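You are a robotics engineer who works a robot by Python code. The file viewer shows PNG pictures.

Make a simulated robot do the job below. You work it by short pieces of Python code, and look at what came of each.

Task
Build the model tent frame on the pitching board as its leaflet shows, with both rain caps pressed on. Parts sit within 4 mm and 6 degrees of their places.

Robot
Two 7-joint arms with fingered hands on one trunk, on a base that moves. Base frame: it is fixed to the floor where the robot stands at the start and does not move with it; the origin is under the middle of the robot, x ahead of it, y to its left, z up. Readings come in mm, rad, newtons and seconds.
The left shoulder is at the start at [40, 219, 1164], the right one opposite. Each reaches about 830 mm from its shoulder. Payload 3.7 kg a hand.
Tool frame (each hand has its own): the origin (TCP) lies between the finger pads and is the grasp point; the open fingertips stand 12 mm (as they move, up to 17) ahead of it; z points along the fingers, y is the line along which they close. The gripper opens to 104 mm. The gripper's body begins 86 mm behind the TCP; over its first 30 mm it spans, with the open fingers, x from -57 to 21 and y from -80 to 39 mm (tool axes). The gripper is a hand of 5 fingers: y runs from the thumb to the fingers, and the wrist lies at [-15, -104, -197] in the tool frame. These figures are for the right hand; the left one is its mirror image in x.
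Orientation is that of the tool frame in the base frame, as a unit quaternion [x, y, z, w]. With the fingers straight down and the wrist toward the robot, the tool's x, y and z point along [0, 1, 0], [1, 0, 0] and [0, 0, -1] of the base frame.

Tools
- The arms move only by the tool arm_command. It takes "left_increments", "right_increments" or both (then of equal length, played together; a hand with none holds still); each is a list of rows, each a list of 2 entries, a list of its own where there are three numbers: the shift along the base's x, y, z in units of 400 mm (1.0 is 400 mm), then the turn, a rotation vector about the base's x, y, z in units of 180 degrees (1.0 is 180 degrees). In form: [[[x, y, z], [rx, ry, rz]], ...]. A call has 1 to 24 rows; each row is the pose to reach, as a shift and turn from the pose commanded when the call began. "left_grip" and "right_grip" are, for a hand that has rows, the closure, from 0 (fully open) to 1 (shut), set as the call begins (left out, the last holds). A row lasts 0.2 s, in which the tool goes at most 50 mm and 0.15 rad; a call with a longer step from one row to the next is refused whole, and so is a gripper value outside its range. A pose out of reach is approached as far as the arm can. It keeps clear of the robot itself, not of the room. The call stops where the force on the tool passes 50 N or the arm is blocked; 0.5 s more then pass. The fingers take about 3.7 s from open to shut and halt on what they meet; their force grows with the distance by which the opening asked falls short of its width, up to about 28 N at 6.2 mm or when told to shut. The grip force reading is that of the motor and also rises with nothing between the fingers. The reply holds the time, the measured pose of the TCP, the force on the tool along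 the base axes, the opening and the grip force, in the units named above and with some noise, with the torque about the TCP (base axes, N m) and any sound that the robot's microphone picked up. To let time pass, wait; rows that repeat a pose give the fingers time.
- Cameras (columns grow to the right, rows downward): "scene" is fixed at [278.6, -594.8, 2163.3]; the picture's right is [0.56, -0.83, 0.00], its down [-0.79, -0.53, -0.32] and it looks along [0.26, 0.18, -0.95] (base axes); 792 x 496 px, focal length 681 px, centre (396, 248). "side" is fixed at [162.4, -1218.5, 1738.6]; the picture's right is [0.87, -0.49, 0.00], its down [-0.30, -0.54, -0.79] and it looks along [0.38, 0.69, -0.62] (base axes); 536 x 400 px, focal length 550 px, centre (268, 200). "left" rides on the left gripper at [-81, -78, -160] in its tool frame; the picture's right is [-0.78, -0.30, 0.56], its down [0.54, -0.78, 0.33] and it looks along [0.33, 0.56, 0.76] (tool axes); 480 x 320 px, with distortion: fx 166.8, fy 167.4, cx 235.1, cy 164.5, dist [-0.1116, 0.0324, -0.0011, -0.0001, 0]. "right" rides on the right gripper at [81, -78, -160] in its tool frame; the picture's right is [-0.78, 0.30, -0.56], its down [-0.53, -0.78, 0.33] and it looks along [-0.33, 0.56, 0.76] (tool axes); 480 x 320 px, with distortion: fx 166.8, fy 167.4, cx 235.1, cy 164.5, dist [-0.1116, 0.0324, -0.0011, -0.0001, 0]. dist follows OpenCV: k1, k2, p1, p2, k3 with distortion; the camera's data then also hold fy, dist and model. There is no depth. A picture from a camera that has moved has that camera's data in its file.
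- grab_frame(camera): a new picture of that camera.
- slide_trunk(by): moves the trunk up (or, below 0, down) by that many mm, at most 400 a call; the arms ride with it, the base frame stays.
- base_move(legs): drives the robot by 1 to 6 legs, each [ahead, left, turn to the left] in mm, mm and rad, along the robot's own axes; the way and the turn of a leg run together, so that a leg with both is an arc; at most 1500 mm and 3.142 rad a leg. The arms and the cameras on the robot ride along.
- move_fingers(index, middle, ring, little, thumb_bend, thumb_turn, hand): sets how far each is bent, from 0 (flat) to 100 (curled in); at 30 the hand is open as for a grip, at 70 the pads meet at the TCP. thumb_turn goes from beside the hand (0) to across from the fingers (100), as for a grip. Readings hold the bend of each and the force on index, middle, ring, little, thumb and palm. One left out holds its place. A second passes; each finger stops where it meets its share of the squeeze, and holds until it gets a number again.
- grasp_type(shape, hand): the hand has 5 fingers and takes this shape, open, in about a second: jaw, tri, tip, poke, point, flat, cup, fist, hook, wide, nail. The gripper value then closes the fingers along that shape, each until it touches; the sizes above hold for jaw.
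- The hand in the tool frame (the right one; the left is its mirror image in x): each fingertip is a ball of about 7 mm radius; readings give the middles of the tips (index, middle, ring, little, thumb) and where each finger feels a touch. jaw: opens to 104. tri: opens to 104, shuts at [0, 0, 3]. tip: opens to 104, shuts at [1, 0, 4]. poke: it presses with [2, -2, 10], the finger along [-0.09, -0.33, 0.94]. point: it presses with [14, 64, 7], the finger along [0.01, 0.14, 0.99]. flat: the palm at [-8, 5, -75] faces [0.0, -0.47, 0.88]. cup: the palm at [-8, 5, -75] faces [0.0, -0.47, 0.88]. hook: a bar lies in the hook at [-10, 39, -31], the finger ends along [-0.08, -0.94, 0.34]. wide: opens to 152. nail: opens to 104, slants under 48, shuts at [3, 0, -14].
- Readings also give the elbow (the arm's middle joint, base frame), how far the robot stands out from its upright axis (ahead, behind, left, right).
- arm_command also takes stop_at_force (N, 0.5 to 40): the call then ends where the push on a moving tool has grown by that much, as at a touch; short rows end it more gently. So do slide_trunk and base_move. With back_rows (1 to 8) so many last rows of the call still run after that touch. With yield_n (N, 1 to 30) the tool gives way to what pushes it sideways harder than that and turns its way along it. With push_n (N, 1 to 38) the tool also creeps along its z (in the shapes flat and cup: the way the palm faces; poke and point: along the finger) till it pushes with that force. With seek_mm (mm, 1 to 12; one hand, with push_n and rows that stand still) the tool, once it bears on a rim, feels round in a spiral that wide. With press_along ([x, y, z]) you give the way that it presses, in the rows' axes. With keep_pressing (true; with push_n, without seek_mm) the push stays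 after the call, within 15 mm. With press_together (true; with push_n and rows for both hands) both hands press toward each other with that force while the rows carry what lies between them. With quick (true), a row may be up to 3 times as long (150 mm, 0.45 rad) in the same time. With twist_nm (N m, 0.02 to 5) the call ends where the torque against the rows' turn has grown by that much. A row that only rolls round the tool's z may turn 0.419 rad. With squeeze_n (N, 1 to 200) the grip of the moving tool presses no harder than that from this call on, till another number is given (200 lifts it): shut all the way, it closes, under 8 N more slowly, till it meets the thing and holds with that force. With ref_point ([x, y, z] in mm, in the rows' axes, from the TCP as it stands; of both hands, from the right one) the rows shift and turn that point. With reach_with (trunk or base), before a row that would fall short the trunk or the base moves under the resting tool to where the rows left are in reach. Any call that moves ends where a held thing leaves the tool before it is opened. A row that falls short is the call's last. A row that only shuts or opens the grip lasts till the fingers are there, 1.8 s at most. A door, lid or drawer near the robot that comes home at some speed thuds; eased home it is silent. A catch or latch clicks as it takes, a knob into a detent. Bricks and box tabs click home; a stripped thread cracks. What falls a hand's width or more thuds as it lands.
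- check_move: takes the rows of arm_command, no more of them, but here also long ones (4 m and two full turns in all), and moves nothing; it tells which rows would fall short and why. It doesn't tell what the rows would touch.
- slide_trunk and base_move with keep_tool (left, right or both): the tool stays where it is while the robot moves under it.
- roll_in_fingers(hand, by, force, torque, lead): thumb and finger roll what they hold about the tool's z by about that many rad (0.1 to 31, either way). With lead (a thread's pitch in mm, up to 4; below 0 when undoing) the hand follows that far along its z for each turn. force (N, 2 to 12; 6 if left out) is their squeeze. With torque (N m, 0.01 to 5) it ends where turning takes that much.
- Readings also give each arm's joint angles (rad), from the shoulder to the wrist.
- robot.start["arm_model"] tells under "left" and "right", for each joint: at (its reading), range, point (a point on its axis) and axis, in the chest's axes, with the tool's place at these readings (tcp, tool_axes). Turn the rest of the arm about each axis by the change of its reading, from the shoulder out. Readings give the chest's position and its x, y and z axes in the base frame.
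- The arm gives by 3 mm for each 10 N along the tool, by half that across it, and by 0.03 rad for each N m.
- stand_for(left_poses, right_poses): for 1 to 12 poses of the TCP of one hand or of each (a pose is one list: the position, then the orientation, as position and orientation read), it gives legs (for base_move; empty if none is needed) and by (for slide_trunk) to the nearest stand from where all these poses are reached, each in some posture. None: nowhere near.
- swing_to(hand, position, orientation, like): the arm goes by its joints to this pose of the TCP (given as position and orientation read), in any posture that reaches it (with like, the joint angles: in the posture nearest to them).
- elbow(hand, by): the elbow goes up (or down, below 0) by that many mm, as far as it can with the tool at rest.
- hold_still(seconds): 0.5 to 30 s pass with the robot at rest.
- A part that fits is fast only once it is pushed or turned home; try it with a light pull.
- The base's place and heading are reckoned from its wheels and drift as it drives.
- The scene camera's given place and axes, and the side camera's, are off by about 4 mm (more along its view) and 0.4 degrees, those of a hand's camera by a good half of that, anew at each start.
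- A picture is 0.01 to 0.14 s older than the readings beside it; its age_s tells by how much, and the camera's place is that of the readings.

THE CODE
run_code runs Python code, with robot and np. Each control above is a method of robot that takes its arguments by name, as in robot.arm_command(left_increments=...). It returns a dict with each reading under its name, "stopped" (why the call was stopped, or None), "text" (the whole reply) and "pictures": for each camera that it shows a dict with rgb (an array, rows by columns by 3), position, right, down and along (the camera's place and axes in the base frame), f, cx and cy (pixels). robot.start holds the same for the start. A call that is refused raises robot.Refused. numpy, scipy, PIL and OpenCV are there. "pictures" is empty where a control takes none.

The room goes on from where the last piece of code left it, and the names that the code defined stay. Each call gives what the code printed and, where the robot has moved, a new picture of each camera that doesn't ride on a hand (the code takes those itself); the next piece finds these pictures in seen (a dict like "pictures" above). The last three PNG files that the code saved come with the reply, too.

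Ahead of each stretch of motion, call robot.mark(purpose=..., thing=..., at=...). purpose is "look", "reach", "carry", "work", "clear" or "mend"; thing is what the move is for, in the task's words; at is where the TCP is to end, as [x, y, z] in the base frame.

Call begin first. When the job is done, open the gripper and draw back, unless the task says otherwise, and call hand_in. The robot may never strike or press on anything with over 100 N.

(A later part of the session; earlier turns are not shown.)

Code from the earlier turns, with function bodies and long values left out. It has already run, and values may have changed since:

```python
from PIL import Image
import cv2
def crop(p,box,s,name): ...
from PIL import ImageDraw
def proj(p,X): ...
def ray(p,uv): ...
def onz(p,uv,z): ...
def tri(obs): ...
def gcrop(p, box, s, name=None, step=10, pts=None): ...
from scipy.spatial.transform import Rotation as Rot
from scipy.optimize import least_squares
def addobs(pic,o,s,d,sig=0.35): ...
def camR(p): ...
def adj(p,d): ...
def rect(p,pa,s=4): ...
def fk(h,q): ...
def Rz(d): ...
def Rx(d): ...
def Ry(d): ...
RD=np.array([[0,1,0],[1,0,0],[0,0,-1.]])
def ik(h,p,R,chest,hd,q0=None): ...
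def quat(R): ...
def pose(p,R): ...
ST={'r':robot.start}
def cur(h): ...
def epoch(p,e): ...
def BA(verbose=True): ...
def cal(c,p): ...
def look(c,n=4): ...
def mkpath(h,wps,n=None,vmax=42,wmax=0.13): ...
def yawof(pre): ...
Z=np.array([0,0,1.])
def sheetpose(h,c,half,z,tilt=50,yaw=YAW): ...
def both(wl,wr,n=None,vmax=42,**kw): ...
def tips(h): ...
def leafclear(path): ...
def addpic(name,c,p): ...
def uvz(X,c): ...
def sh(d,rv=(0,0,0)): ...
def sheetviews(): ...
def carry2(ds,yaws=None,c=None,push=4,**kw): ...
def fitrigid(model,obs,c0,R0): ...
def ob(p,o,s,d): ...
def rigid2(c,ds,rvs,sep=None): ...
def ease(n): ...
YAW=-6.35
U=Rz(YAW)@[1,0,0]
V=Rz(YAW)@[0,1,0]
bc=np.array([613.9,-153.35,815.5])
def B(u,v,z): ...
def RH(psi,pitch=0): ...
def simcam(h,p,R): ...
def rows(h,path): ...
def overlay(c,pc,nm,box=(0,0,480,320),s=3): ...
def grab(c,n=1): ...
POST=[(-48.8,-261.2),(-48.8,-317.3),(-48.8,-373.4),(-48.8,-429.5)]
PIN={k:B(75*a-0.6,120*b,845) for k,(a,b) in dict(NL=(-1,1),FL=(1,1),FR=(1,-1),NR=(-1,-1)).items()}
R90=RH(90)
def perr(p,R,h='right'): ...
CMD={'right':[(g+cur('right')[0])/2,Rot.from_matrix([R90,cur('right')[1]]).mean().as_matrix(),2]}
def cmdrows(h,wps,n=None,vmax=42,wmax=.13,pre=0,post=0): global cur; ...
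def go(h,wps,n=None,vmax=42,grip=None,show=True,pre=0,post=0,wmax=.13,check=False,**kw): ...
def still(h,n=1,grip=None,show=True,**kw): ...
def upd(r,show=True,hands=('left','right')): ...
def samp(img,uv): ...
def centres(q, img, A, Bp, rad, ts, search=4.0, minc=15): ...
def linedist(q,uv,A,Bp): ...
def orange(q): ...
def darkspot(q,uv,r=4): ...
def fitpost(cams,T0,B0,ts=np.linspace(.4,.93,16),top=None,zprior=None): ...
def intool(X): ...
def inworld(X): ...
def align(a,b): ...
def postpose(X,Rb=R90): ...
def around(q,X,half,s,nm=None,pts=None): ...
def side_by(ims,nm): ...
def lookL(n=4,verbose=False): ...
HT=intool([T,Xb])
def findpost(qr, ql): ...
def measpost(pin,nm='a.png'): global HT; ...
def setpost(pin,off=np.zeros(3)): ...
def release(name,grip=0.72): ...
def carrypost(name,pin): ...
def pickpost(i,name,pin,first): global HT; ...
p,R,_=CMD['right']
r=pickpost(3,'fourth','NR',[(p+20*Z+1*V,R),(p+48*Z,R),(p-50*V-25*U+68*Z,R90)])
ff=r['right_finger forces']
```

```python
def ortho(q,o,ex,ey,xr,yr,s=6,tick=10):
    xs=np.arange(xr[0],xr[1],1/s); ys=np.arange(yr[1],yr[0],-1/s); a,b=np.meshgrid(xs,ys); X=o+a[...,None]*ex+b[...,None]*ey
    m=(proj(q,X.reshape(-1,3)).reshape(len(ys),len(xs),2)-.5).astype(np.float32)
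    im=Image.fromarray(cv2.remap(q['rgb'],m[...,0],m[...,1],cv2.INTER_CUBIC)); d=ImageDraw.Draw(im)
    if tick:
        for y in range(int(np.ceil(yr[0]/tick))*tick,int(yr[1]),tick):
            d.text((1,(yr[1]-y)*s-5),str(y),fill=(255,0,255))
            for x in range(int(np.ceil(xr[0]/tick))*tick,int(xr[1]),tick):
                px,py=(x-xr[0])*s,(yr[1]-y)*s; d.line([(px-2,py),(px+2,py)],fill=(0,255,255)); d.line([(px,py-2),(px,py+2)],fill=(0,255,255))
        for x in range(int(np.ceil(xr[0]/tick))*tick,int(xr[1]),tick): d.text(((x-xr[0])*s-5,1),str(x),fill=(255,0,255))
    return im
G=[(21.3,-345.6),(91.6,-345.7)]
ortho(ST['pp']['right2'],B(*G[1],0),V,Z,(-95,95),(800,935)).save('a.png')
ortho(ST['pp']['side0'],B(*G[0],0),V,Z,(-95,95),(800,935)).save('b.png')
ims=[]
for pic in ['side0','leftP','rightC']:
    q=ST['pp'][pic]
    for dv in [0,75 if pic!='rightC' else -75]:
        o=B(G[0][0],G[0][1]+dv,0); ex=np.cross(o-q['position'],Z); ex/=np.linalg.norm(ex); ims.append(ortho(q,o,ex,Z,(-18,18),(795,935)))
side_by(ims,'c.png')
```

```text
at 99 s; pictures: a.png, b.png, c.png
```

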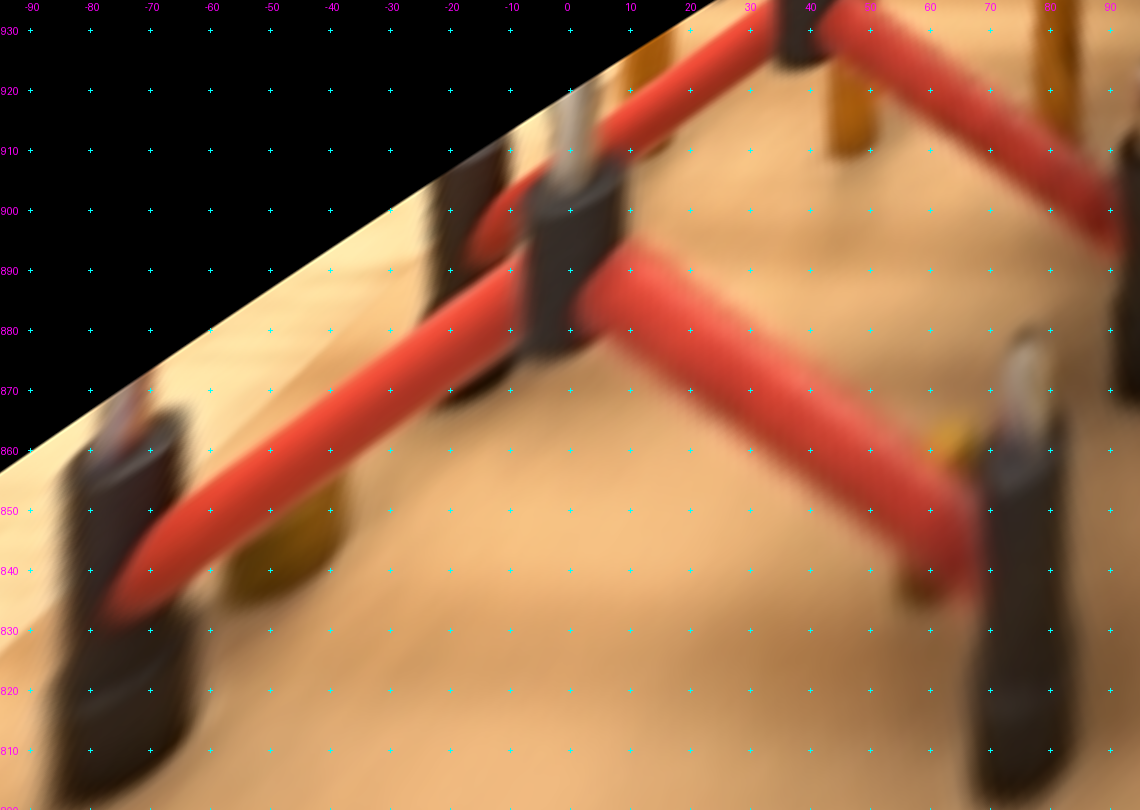

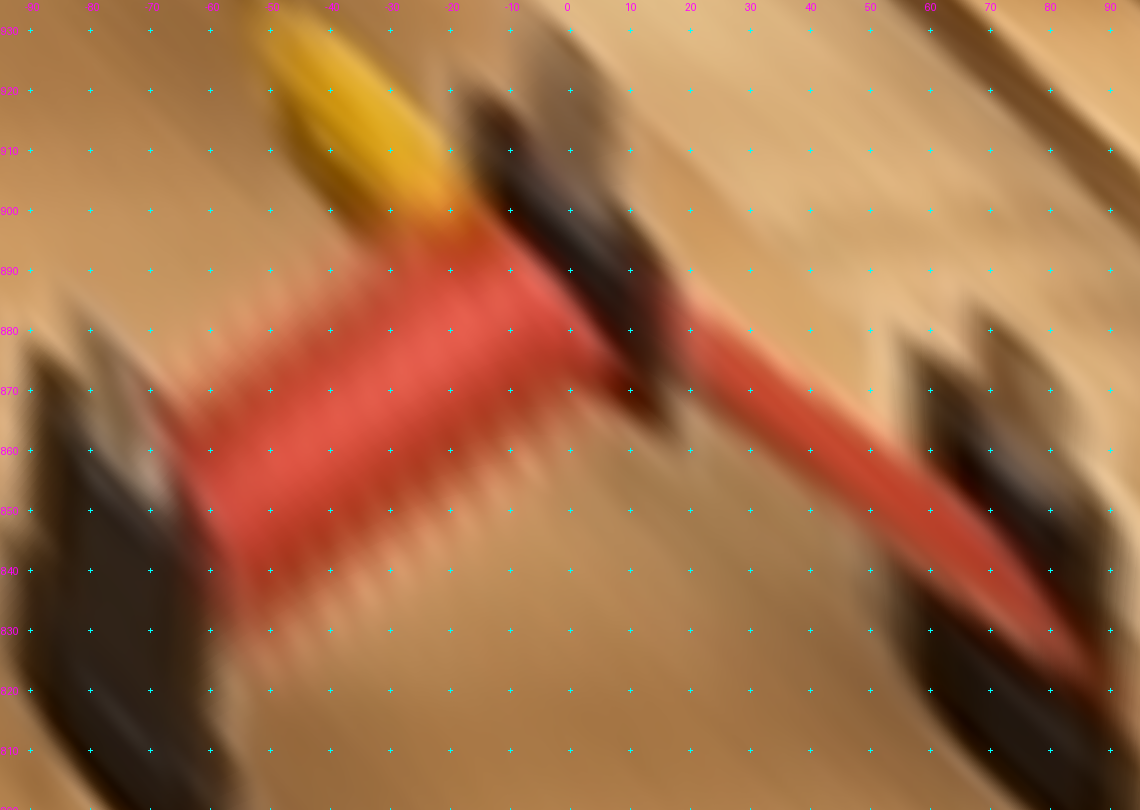

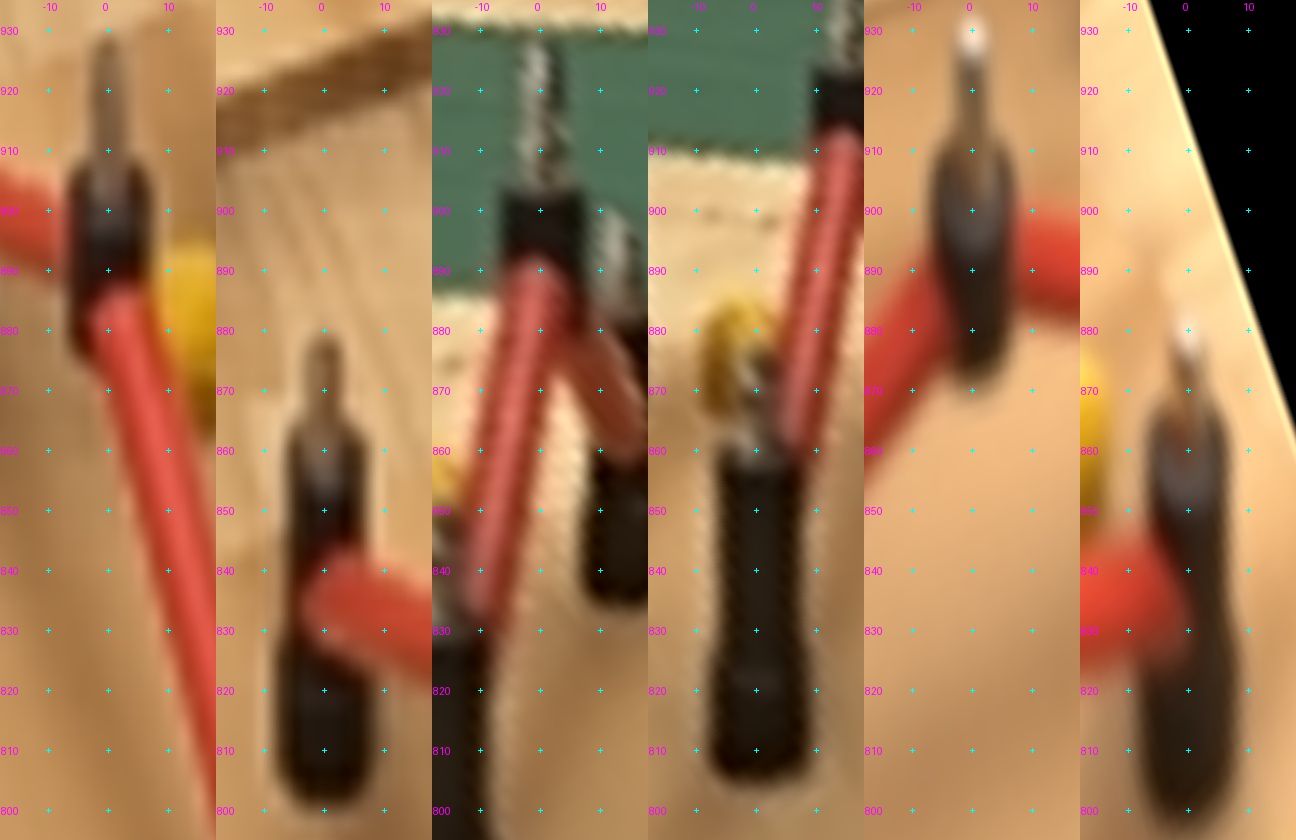

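```python
R0_=RH(0)
release('fourth post of the tent frame',0.72)
def reachgable(i,name,first):
    g=B(*G[i],899.5)-R0_@[0,1.3,0]
    robot.mark(purpose='reach',thing=name+' gable of the tent frame',at=g.tolist())
    r=go('right',first+[(g+68*Z+15*V,R0_),(g+46*Z,R0_)],check=True)
    return g
p,R,_=CMD['right']
g=reachgable(0,'first',[(p+20*Z+1*V,R),(p+48*Z,R),(B(-10,-175,978),RH(68))])
D0=grab('right',6); overlay('right',D0,'a.png',(0,0,360,320),4)
ql=lookL(8); s1=look('scene',8); d1=look('side',8)
PT={k:v+82.3*Z for k,v in PIN.items()}
ims=[around(q,[PT[k]],10,14,pts=proj(q,[PT[k]])) for q in [ql,s1,d1] for k in PT]
o=Image.new('RGB',(1120,840))
for i,im in enumerate(ims): o.paste(im,(i%4*280,i//4*280))
o.save('b.png')
```

```text
t 101.7 stopped: None
  right uvz [ -77.53 -121.57  911.2 ] F [0.9, -0.2, 0.6] T [0.03, -0.01, 0.02] open 30.7 ff [0.1, 0.1, 0.0, 0.1, 0.1, 0.0]
  {'left_mean force': [0.06, 0.0, 0.09], 'right_mean force': [-0.03, -0.15, 0.51]}
t 105.8 stopped: None
  right uvz [  20.47 -345.81  941.2 ] F [-0.4, -1.0, 0.4] T [-0.02, -0.01, 0.0] open 30.7 ff [0.0, 0.1, 0.0, 0.0, 0.1, 0.0]
  err uvz [ 0.47 -0.21 -4.3 ] rot mrad [ 2.98 -2.67  3.28]
at 106 s; pictures: scene, side, a.png, b.png
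```

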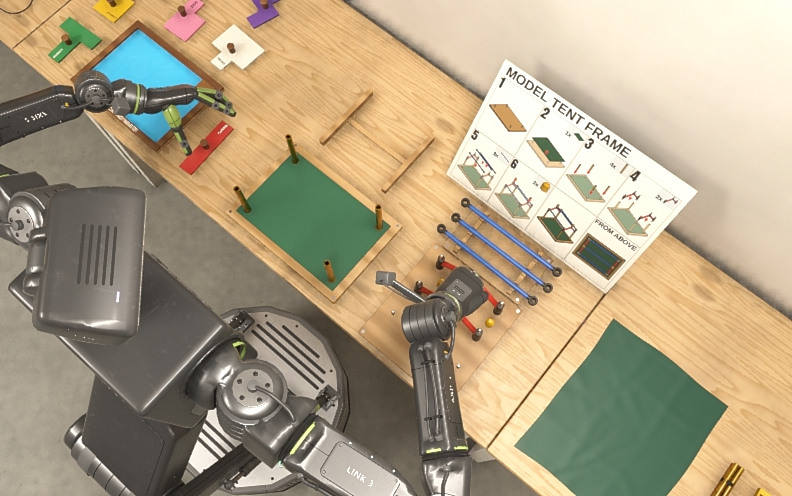

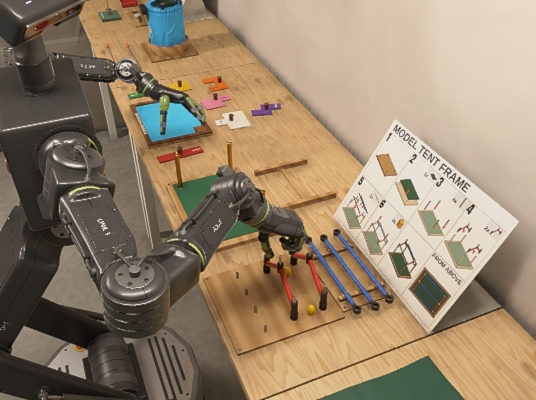

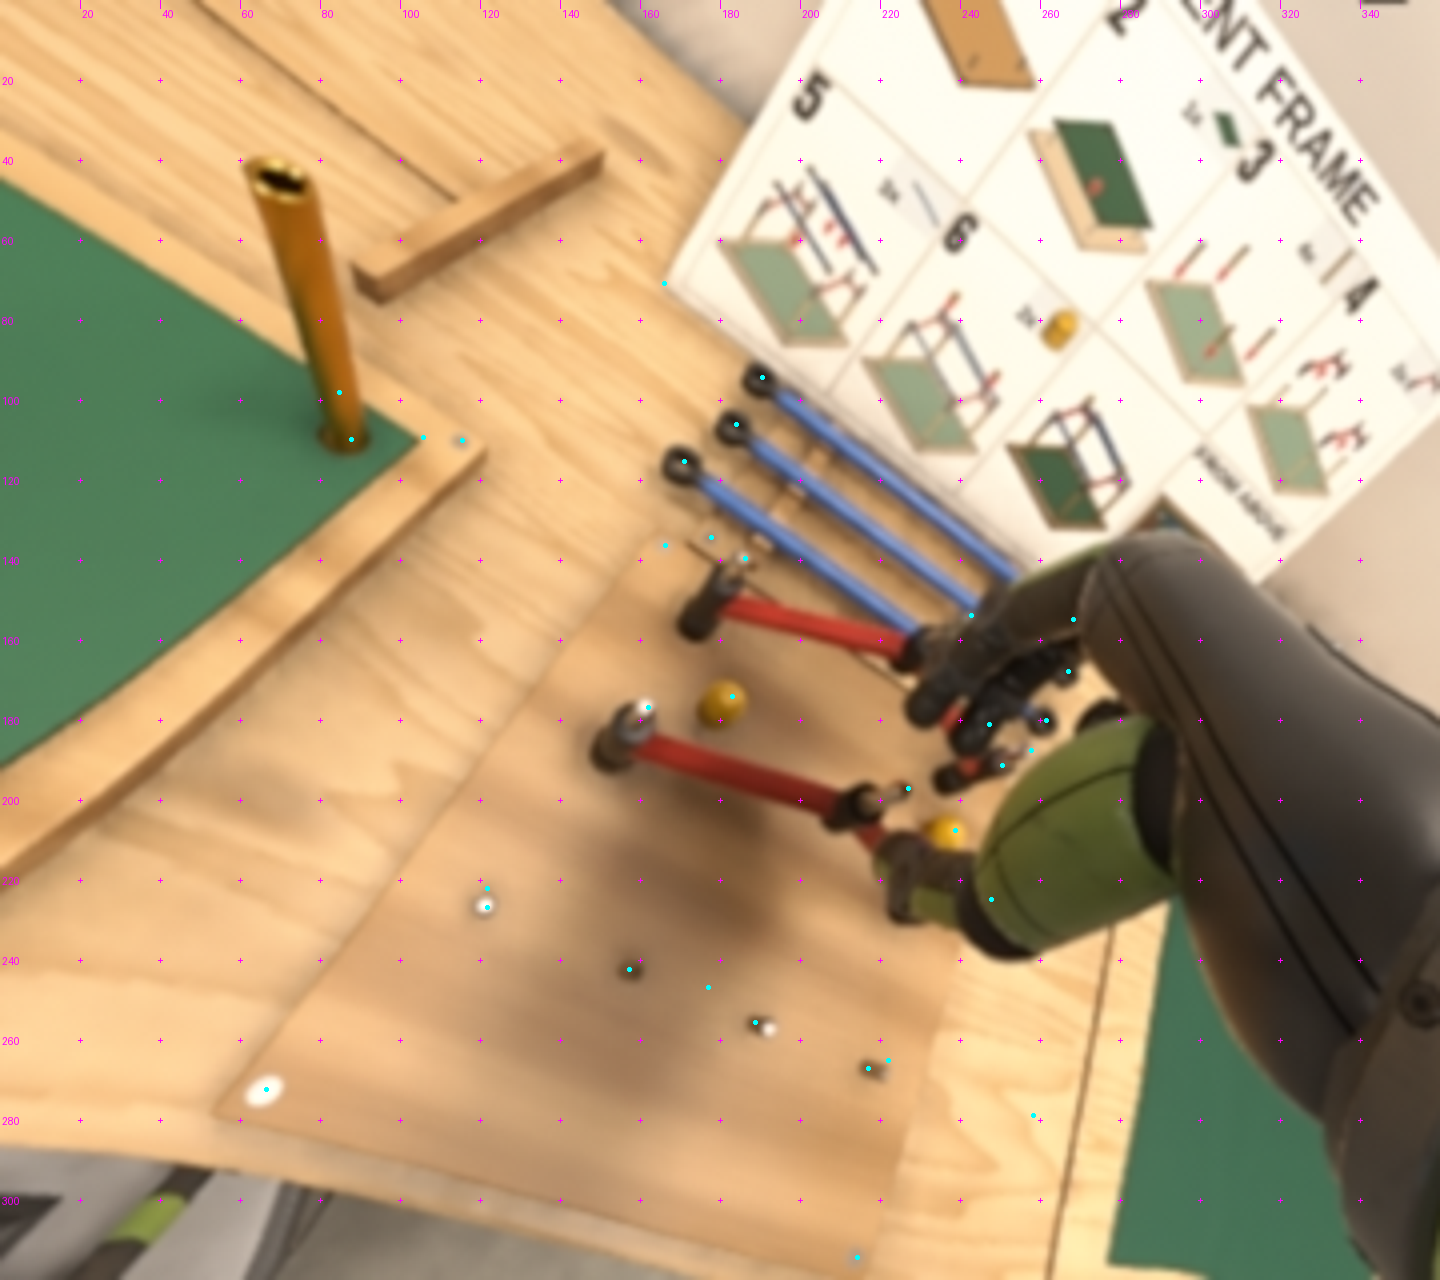

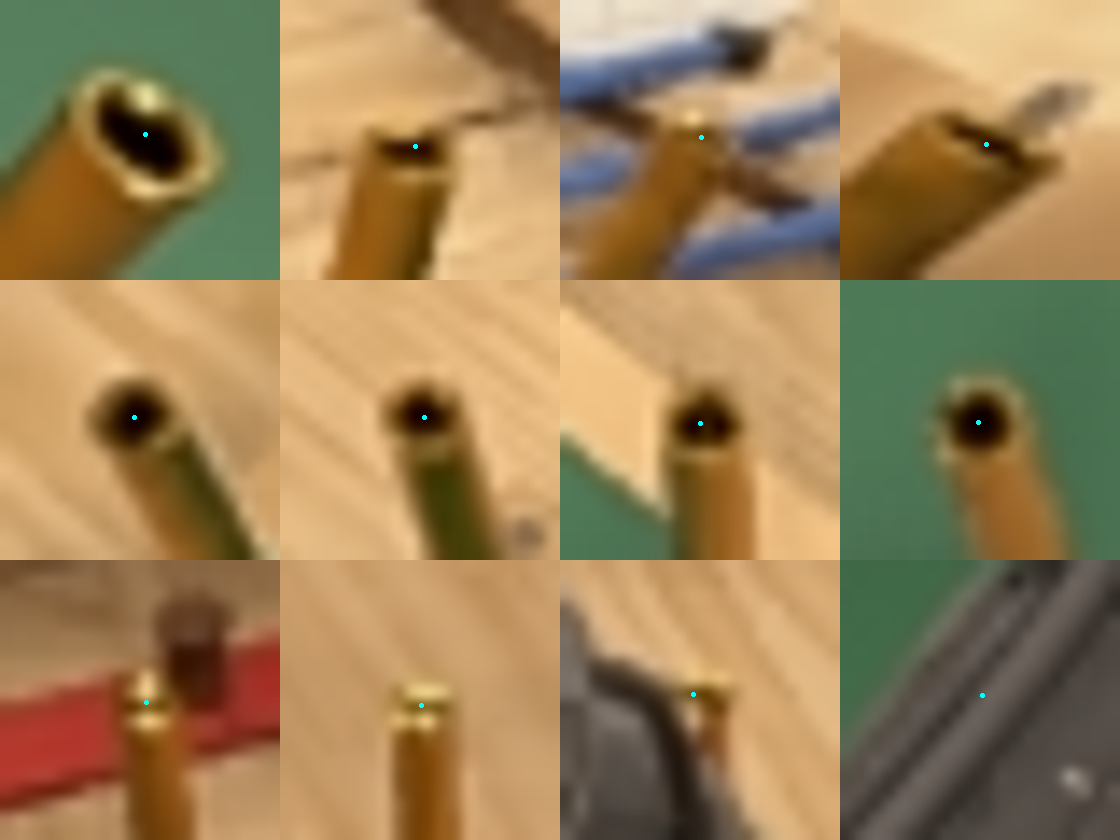

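```python
r=go('right',[(g,R0_)],n=4)
GM=dict(apex=np.array([0,0,928.]),hub=np.array([0,0,891.]),tN=np.array([0,75,878.]),tF=np.array([0,-75,878.]),bN=np.array([0,75,808.3]),bF=np.array([0,-75,808.3]))
for k in GM: GM[k]=GM[k]-[0,0,808.3]
if np.linalg.norm(cur('right')[0]-g)<2.5:
    r=still('right',1,grip=0.97,squeeze_n=7); print(r['right_fingertips'],r['right_finger_force'])
Gc,GR=B(*G[0],808.3),Rz(YAW)
def gpts(c,R): return np.array([c+R@v for v in GM.values()])
q=look('right'); around(q,gpts(Gc,GR),65,7,'a.png',proj(q,gpts(Gc,GR)))
```

```text
t 107.1 stopped: None
  right uvz [  20.42 -346.22  899.1 ] F [-0.4, -0.2, 0.6] T [0.03, 0.01, -0.02] open 30.7 ff [0.0, 0.0, 0.0, 0.0, 0.1, 0.0]
  err uvz [ 0.42 -0.62 -0.4 ] rot mrad [ 2.98 -2.67  3.28]
t 108.8 stopped: None
  right uvz [  20.63 -346.29  899.3 ] F [0.9, -0.5, -0.2] T [-0.05, -0.03, -0.03] open 8.6 ff [3.4, 3.5, 0.0, 0.1, 6.0, 0.1]
  {'left_mean force': [0.09, 0.01, -0.13], 'right_mean force': [-0.02, 0.01, 0.06], 'right_touch': [[6.4, 5.1, 4.1], [-4.8, 4.5, 6.8], None, None, [0.3, -8.2, 2.3]]}
[[8.9, 9.5, 4.0], [-7.5, 7.8, 4.4], [-25.1, -6.4, -61.3], [-36.4, -7.1, -65.7], [0.2, -13.7, 3.2]] 7.7
at 109 s; pictures: scene, side, a.png
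```

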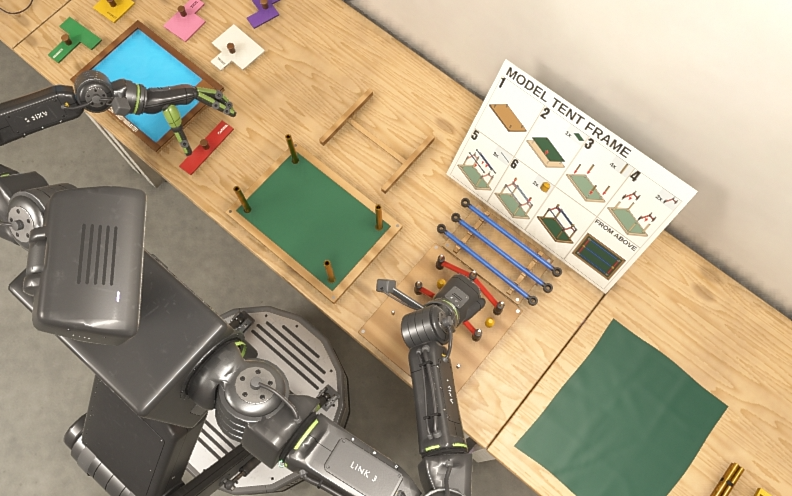

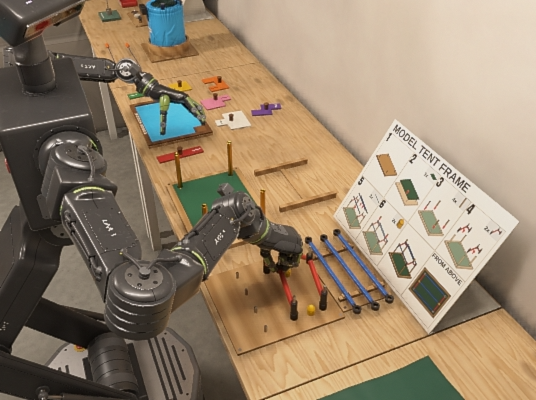

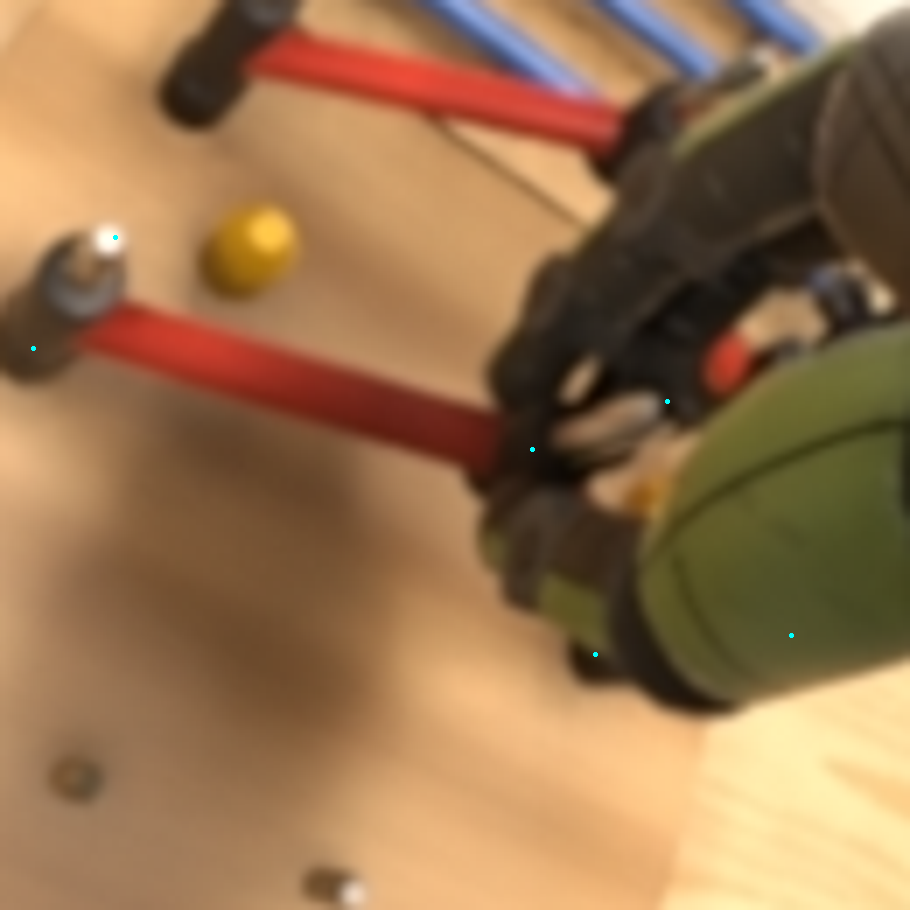

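```python
p,R=cur('right'); GT=(R.T@(Gc-p),R.T@GR)
def gworld(): p,R=cur('right'); return p+R@GT[0],R@GT[1]
robot.mark(purpose='carry',thing='first gable of the tent frame',at=B(0,120,1005).tolist())
p,R,_=CMD['right']
r=go('right',[(p+32*Z,R)],n=5,stop_at_force=10); print(r['right_fingertips'])
Gc,GR=gworld(); q=look('right'); d1=look('side',8); ql=lookL(8)
around(q,gpts(Gc,GR),75,6,'a.png',proj(q,gpts(Gc,GR)))
side_by([around(x,gpts(Gc,GR),45,8,None,proj(x,gpts(Gc,GR))) for x in (d1,ql)],'b.png')
```

```text
t 110.6 stopped: None
  right uvz [  19.39 -346.93  931.4 ] F [-0.7, -0.3, -0.1] T [-0.01, 0.03, 0.02] open 8.0 ff [3.5, 3.2, 0.0, 0.0, 6.3, 0.1]
  {'right_touch': [[6.1, 5.4, 4.3], [-4.1, 4.0, 5.6], None, None, [0.9, -8.9, 2.5]]}
  err uvz [-0.69 -1.21 -0.02] rot mrad [ 2.38 -2.13  2.63]
[[8.9, 9.5, 4.0], [-7.5, 7.8, 4.4], [-24.8, -4.0, -65.5], [-36.9, -5.7, -70.7], [-0.3, -14.0, 1.9]]
at 111 s; pictures: scene, side, a.png, b.png
```

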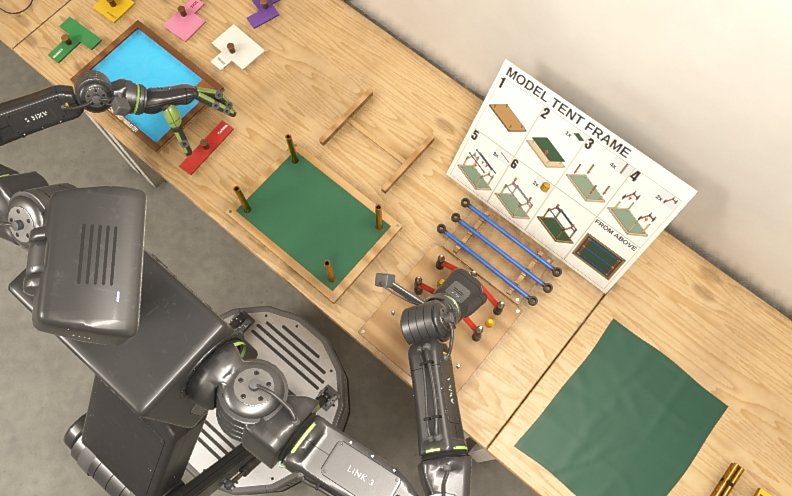

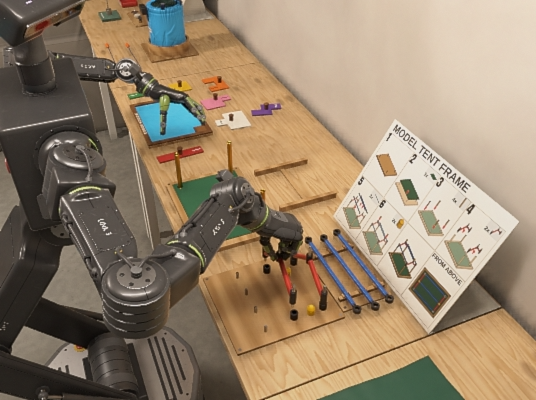

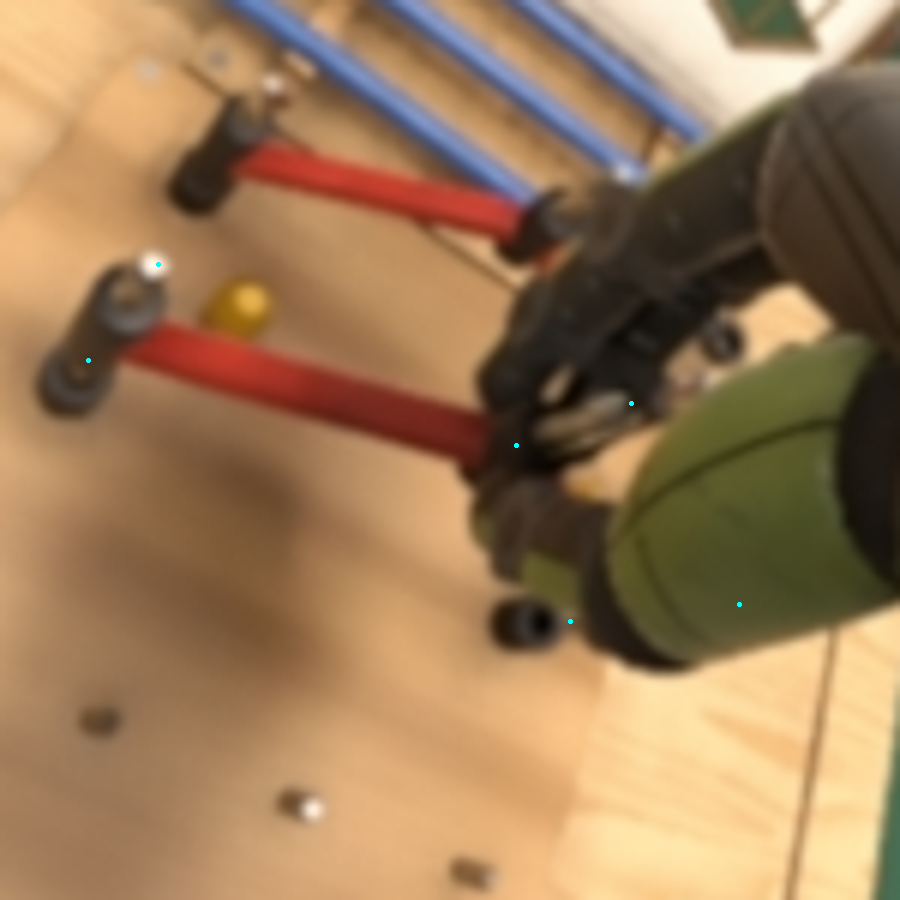

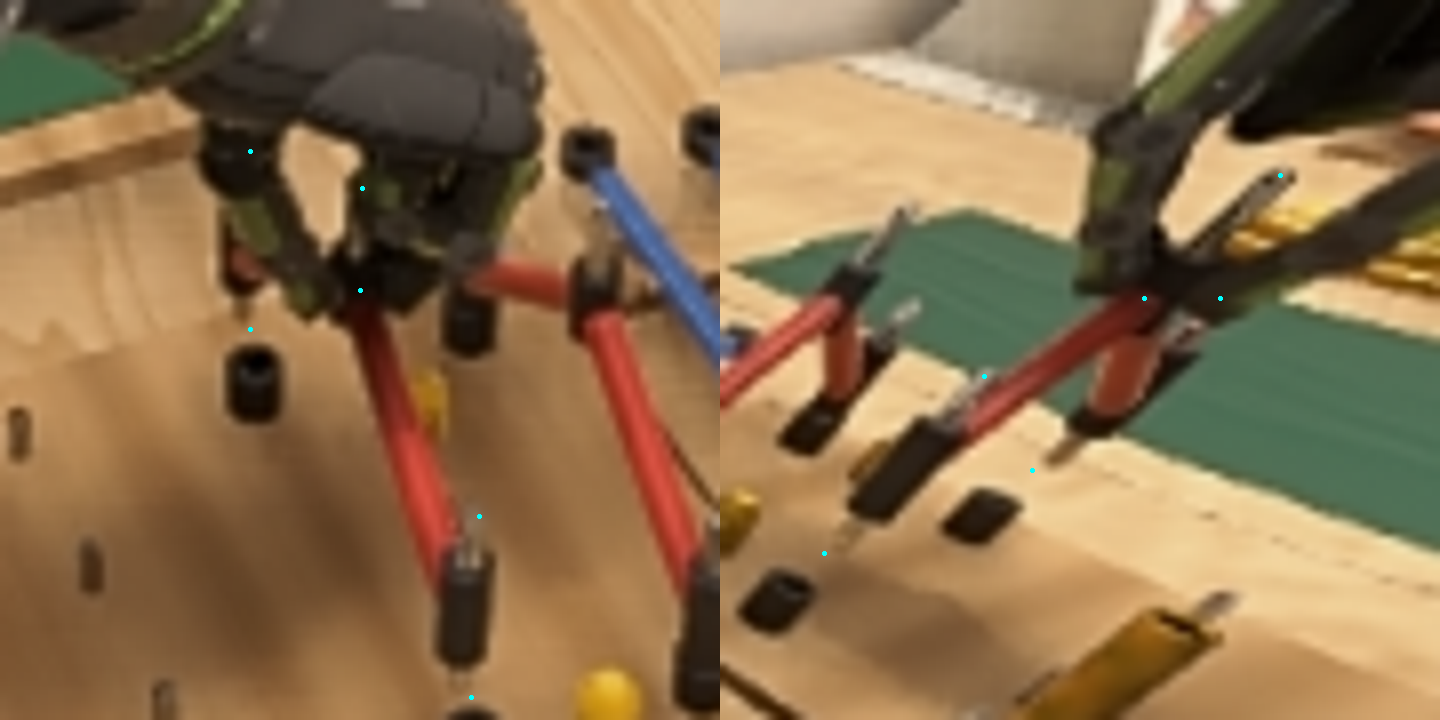

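```python
def red(q): f=q['f32']; return 255*(f[...,0]-f[...,1])/(f.sum(-1)+30)*2
def redg(q): f=q['f32']; return f[...,0]*0.6-f[...,1]*1.2
def dark(q): return -q['f32'][...,1]
GP=[(np.array([0,0,82.7]),np.array([0,s*75,26.7]),6,redg,np.linspace(.25,.8,10)) for s in (1,-1)]+[(np.array([0,s*75,50.7]),np.array([0,s*75,17.]),7,dark,np.linspace(.1,.9,6)) for s in (1,-1)]
def fitparts(parts,cams,c0,R0,pivot,name='',sp=3.,sr=.06,srch=4):
    c,R=c0.copy(),R0.copy(); imgs={(i,fn):fn(q) for i,q in enumerate(cams) for fn in {p[3] for p in parts}}
    for it in range(3):
        ob_=[]
        for i,q in enumerate(cams):
            for a,b,rad,fn,ts in parts:
                for uv in centres(q,imgs[i,fn],c+R@a,c+R@b,rad,ts,search=[srch,2,1.2][it],minc=25): ob_.append((i,uv,a,b))
        def un(x): Rn=Rot.from_rotvec(x[3:]*sr).as_matrix()@R0; return c0+R0@pivot+x[:3]*sp-Rn@pivot,Rn
        rays=[ray(cams[i],uv) for i,uv,a,b in ob_]; O=np.array([r_[0] for r_ in rays]); Vv=np.array([r_[1] for r_ in rays]); A_=np.array([o[2] for o in ob_]); B_=np.array([o[3] for o in ob_]); F_=np.array([cams[o[0]]['f'] for o in ob_])
        def f(x):
            cc,Rn=un(x); n=np.cross((B_-A_)@Rn.T,A_@Rn.T+cc-O); n/=np.linalg.norm(n,axis=1)[:,None]
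            return np.r_[x,(n*Vv).sum(1)*F_/0.3]
        s=least_squares(f,np.zeros(6) if it==0 else s.x,loss='soft_l1' if it==0 else 'cauchy'); c,R=un(s.x)
    res=s.fun[6:]*.3; ci=np.array([o[0] for o in ob_])
    print('  '+name,'fit n',[int((ci==i).sum()) for i in range(len(cams))],'med px',[round(float(np.median(np.abs(res[ci==i]))),2) for i in range(len(cams)) if (ci==i).any()])
    return c,R,[np.array([o[1] for o in ob_ if o[0]==i]).reshape(-1,2) for i in range(len(cams))]
def measgable(side=None,use=('right','left','scene','side'),nm='a.png'):
    global GT
    cams=[lookL() if c=='left' else look(c) for c in use]
    c,R,cs=fitparts(GP,cams,*gworld(),np.array([0,0,88.]),'gable')
    p,Rh=cur('right'); GT=(Rh.T@(c-p),Rh.T@R)
    X=gpts(c,R); ex=[]
    print('  feet',uvz(X[4],bc),uvz(X[5],bc),'apex',uvz(X[0],bc),'hub in tool',intool(c+R@[0,0,88]),'rot in tool deg',np.degrees(Rot.from_matrix(GT[1]@RD).as_rotvec()))
    if side: 
        ex=[PT['N'+side],PT['F'+side]]; print('  feet-post N',(X[4]-ex[0])@Rz(YAW),'F',(X[5]-ex[1])@Rz(YAW))
    ims=[]
    for cn,q,cc in zip(use,cams,cs):
        uv=proj(q,list(X)+ex); half=int(np.abs(uv-uv.mean(0)).max()+10); ims.append(around(q,list(X)+ex,half,700/2/half,None,np.vstack([cc,uv])))
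    o=Image.new('RGB',(1400,700*((len(ims)+1)//2)))
    for i,im in enumerate(ims): o.paste(im,(i%2*700,i//2*700))
    o.save(nm); return c,R
Gc,GR=measgable(use=('right','left','side'),nm='b.png')
def gablepose(side,dz,off=np.zeros(3)):
    Rg=Rz(YAW+90); c=(PT['N'+side]+PT['F'+side])/2+dz*Z+off; R=Rg@GT[1].T; return c-R@GT[0],R
pg,Rg=gablepose('L',7); p,R,_=CMD['right']
print(uvz(pg,bc),np.degrees(Rot.from_matrix(Rg@R90.T).as_rotvec()))
if Rot.from_matrix(Rg@R90.T).magnitude()<0.1:
    r=go('right',[(p+65*Z+8*V,R),(B(15,-250,1055),RH(25)),(pg+28*Z-45*V,Rg),(pg,Rg)],vmax=36,wmax=.11,check=True); print(r['right_fingertips'])
    Gc,GR=measgable('L',use=('right','left','scene'))
```

```text
gable fit n [13, 26, 17] med px [0.05, 0.2, 0.21]
  feet [  19.71 -275.06  838.92] [  14.95 -424.83  845.7 ] apex [  19.5  -344.6   961.88] hub in tool [ 0.91 -0.46  1.19] rot in tool deg [ 1.15 -2.75  2.03]
[   0.35  120.47 1023.45] [1.45 2.6  2.03]
t 115.5 stopped: None
  right uvz [   1.28  120.53 1024.5 ] F [0.1, 0.1, -1.3] T [-0.01, 0.01, -0.03] open 7.0 ff [2.1, 1.8, 0.0, 0.1, 4.0, 0.0]
  {'right_touch': [[5.7, 4.6, 4.4], [-4.8, 4.1, 4.1], None, None, [0.3, -7.9, 2.0]]}
  err uvz [0.92 0.06 1.05] rot mrad [-2.82  1.06 -0.55]
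[[8.8, 9.7, 4.6], [-9.1, 7.8, 3.2], [-24.4, -5.0, -64.4], [-35.8, -5.9, -69.0], [0.1, -13.5, 2.9]]
  gable fit n [16, 26, 18] med px [0.1, 0.05, 0.15]
  feet [-77.18 114.08 938.01] [ 72.67 119.05 933.46] apex [   1.19  121.87 1055.27] hub in tool [ 0.96 -0.05  0.94] rot in tool deg [ 3.52 -1.05  0.13]
  feet-post N [-1.58 -5.92 10.71] F [-1.73 -0.95  6.16]
at 116 s; pictures: scene, side, b.png, a.png
```

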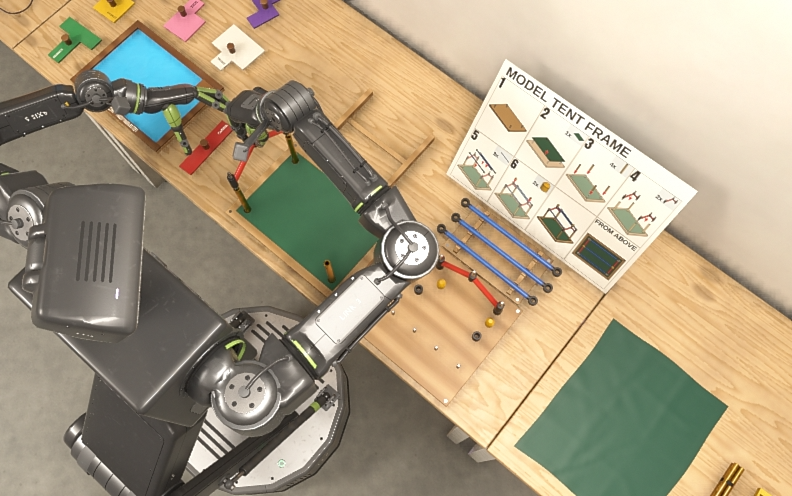

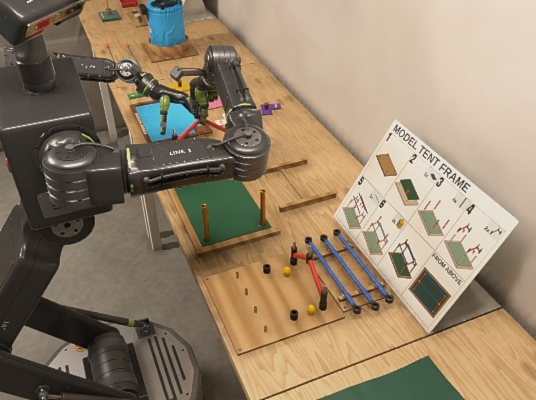

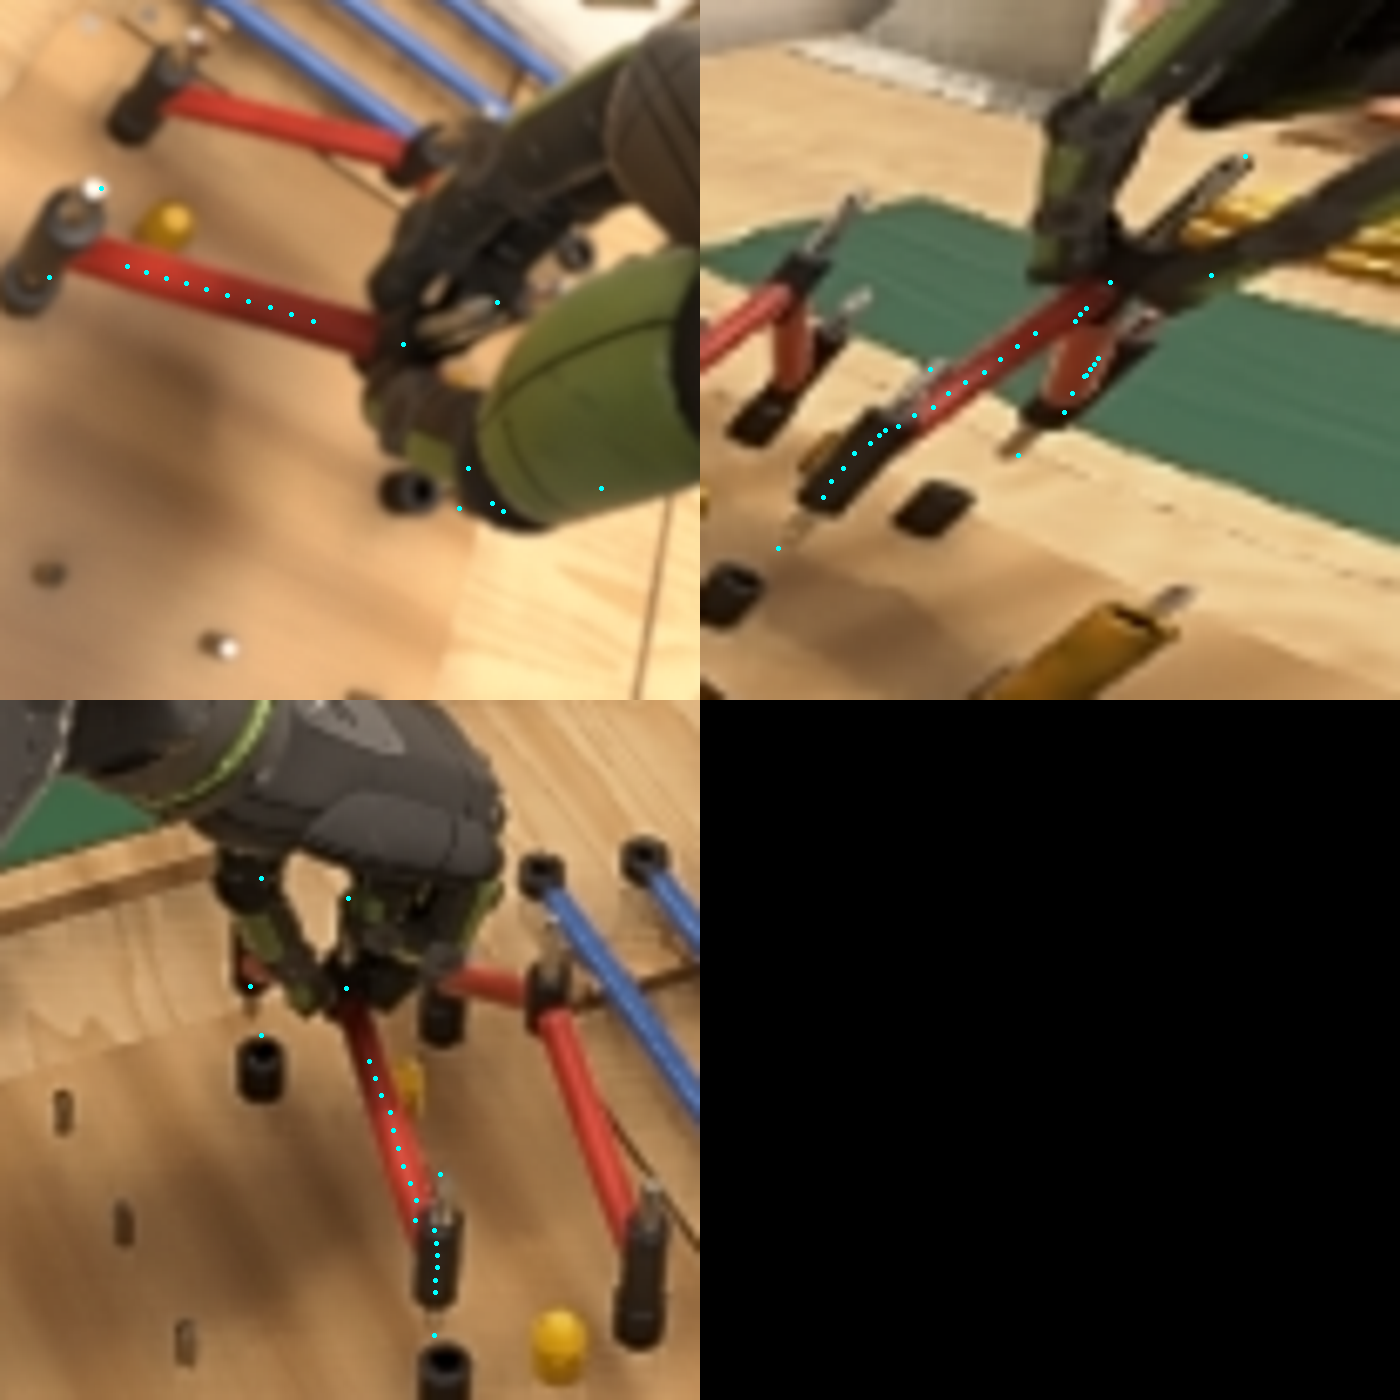

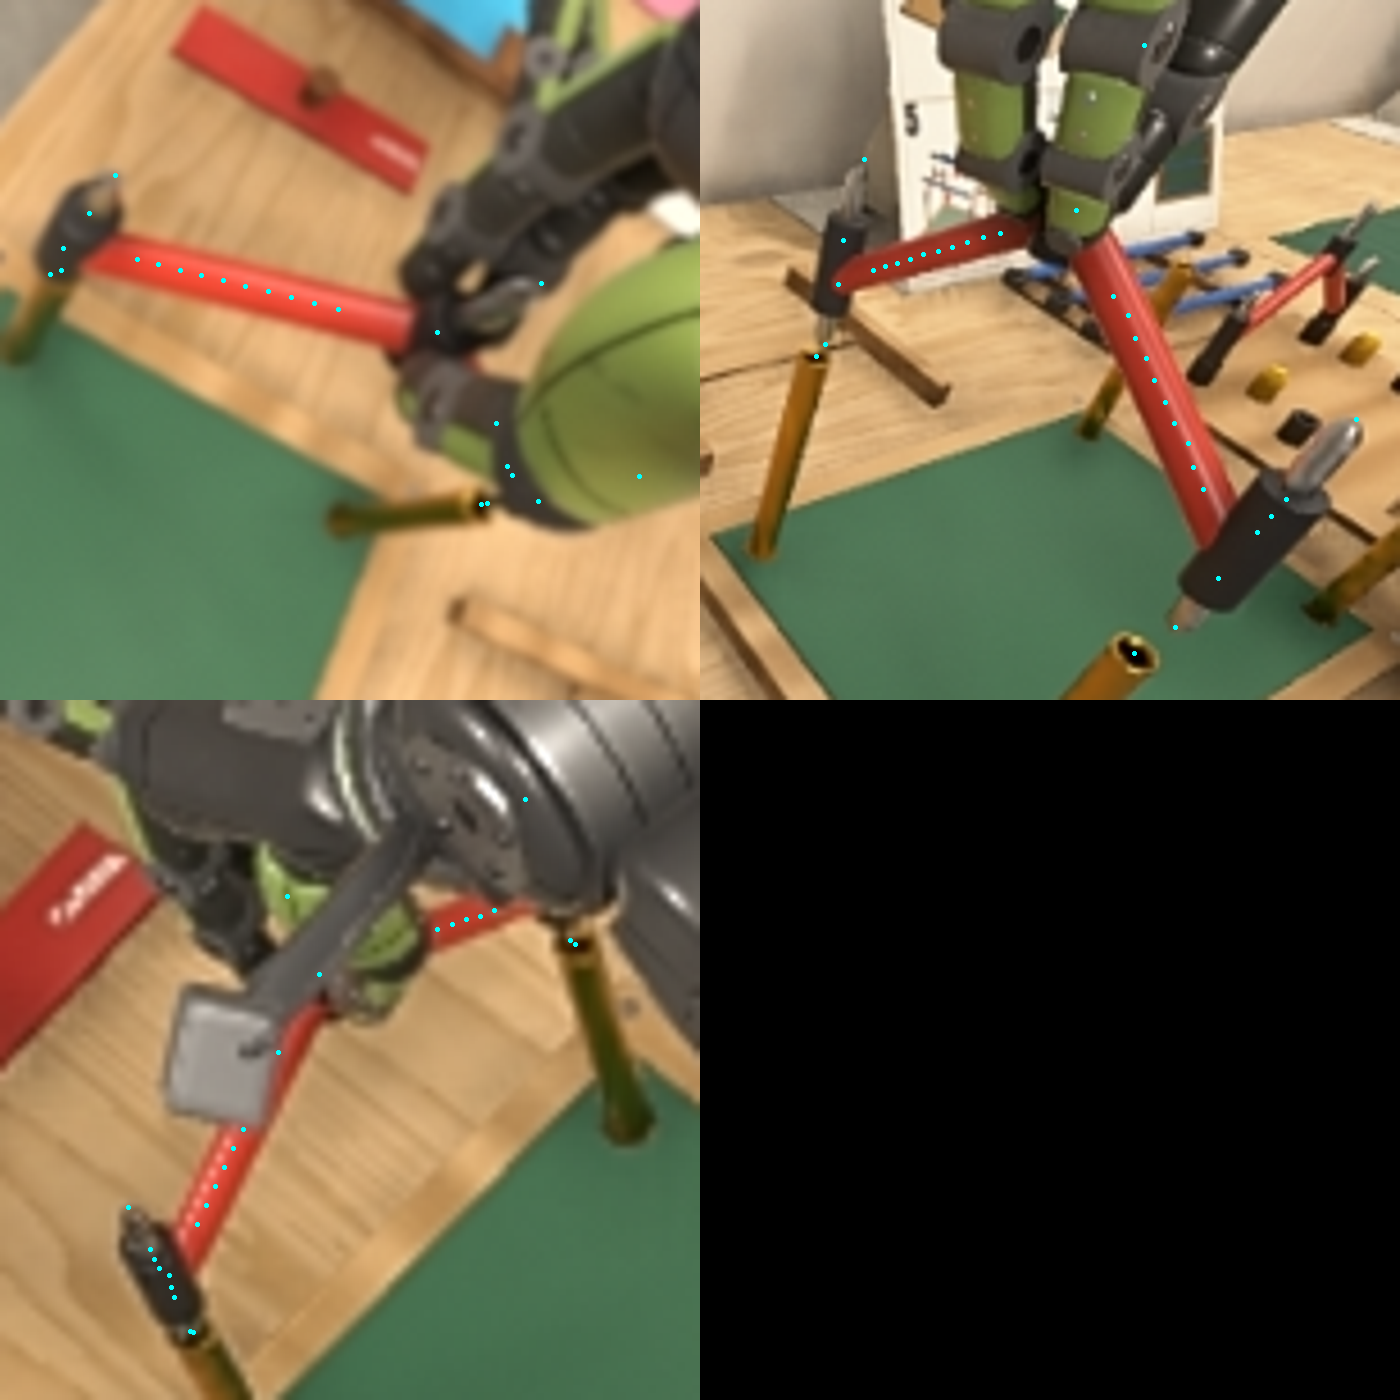

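```python
pg,Rg=gablepose('L',3.0)
r=go('right',[(pg,Rg)],n=2); print(r['right_fingertips'])
Gc,GR=measgable('L',use=('right','left','scene','side'))
ql=lookL(); X=gpts(Gc,GR)
side_by([around(ql,[PT[k]+10*Z],25,12,None,proj(ql,list(X)+[PT[k]])) for k in ['FL','NL']],'b.png')
```

```text
t 116.4 stopped: None
  right uvz [  -0.46  119.83 1020.2 ] F [0.1, -1.1, -0.4] T [0.01, -0.04, 0.01] open 7.0 ff [2.2, 1.9, 0.0, 0.0, 3.9, 0.0]
  {'right_touch': [[6.4, 4.3, 3.8], [-5.2, 3.7, 3.3], None, None, [-0.2, -7.4, 3.2]]}
  err uvz [-0.83 -0.16  0.98] rot mrad [-2.49  2.94 -1.5 ]
[[8.8, 9.7, 4.6], [-9.1, 7.8, 3.2], [-24.4, -5.0, -64.4], [-35.8, -5.9, -69.0], [-1.8, -13.9, 3.1]]
  gable fit n [14, 28, 13, 25] med px [0.09, 0.06, 0.44, 0.2]
  feet [-76.58 119.36 931.2 ] [ 73.4  121.43 930.52] apex [  -1.03  119.61 1050.56] hub in tool [ 0.69 -0.1   1.36] rot in tool deg [ 3.01 -0.93 -0.74]
  feet-post N [-0.98 -0.64  3.9 ] F [-1.    1.43  3.22]
at 116 s; pictures: scene, side, a.png, b.png
```

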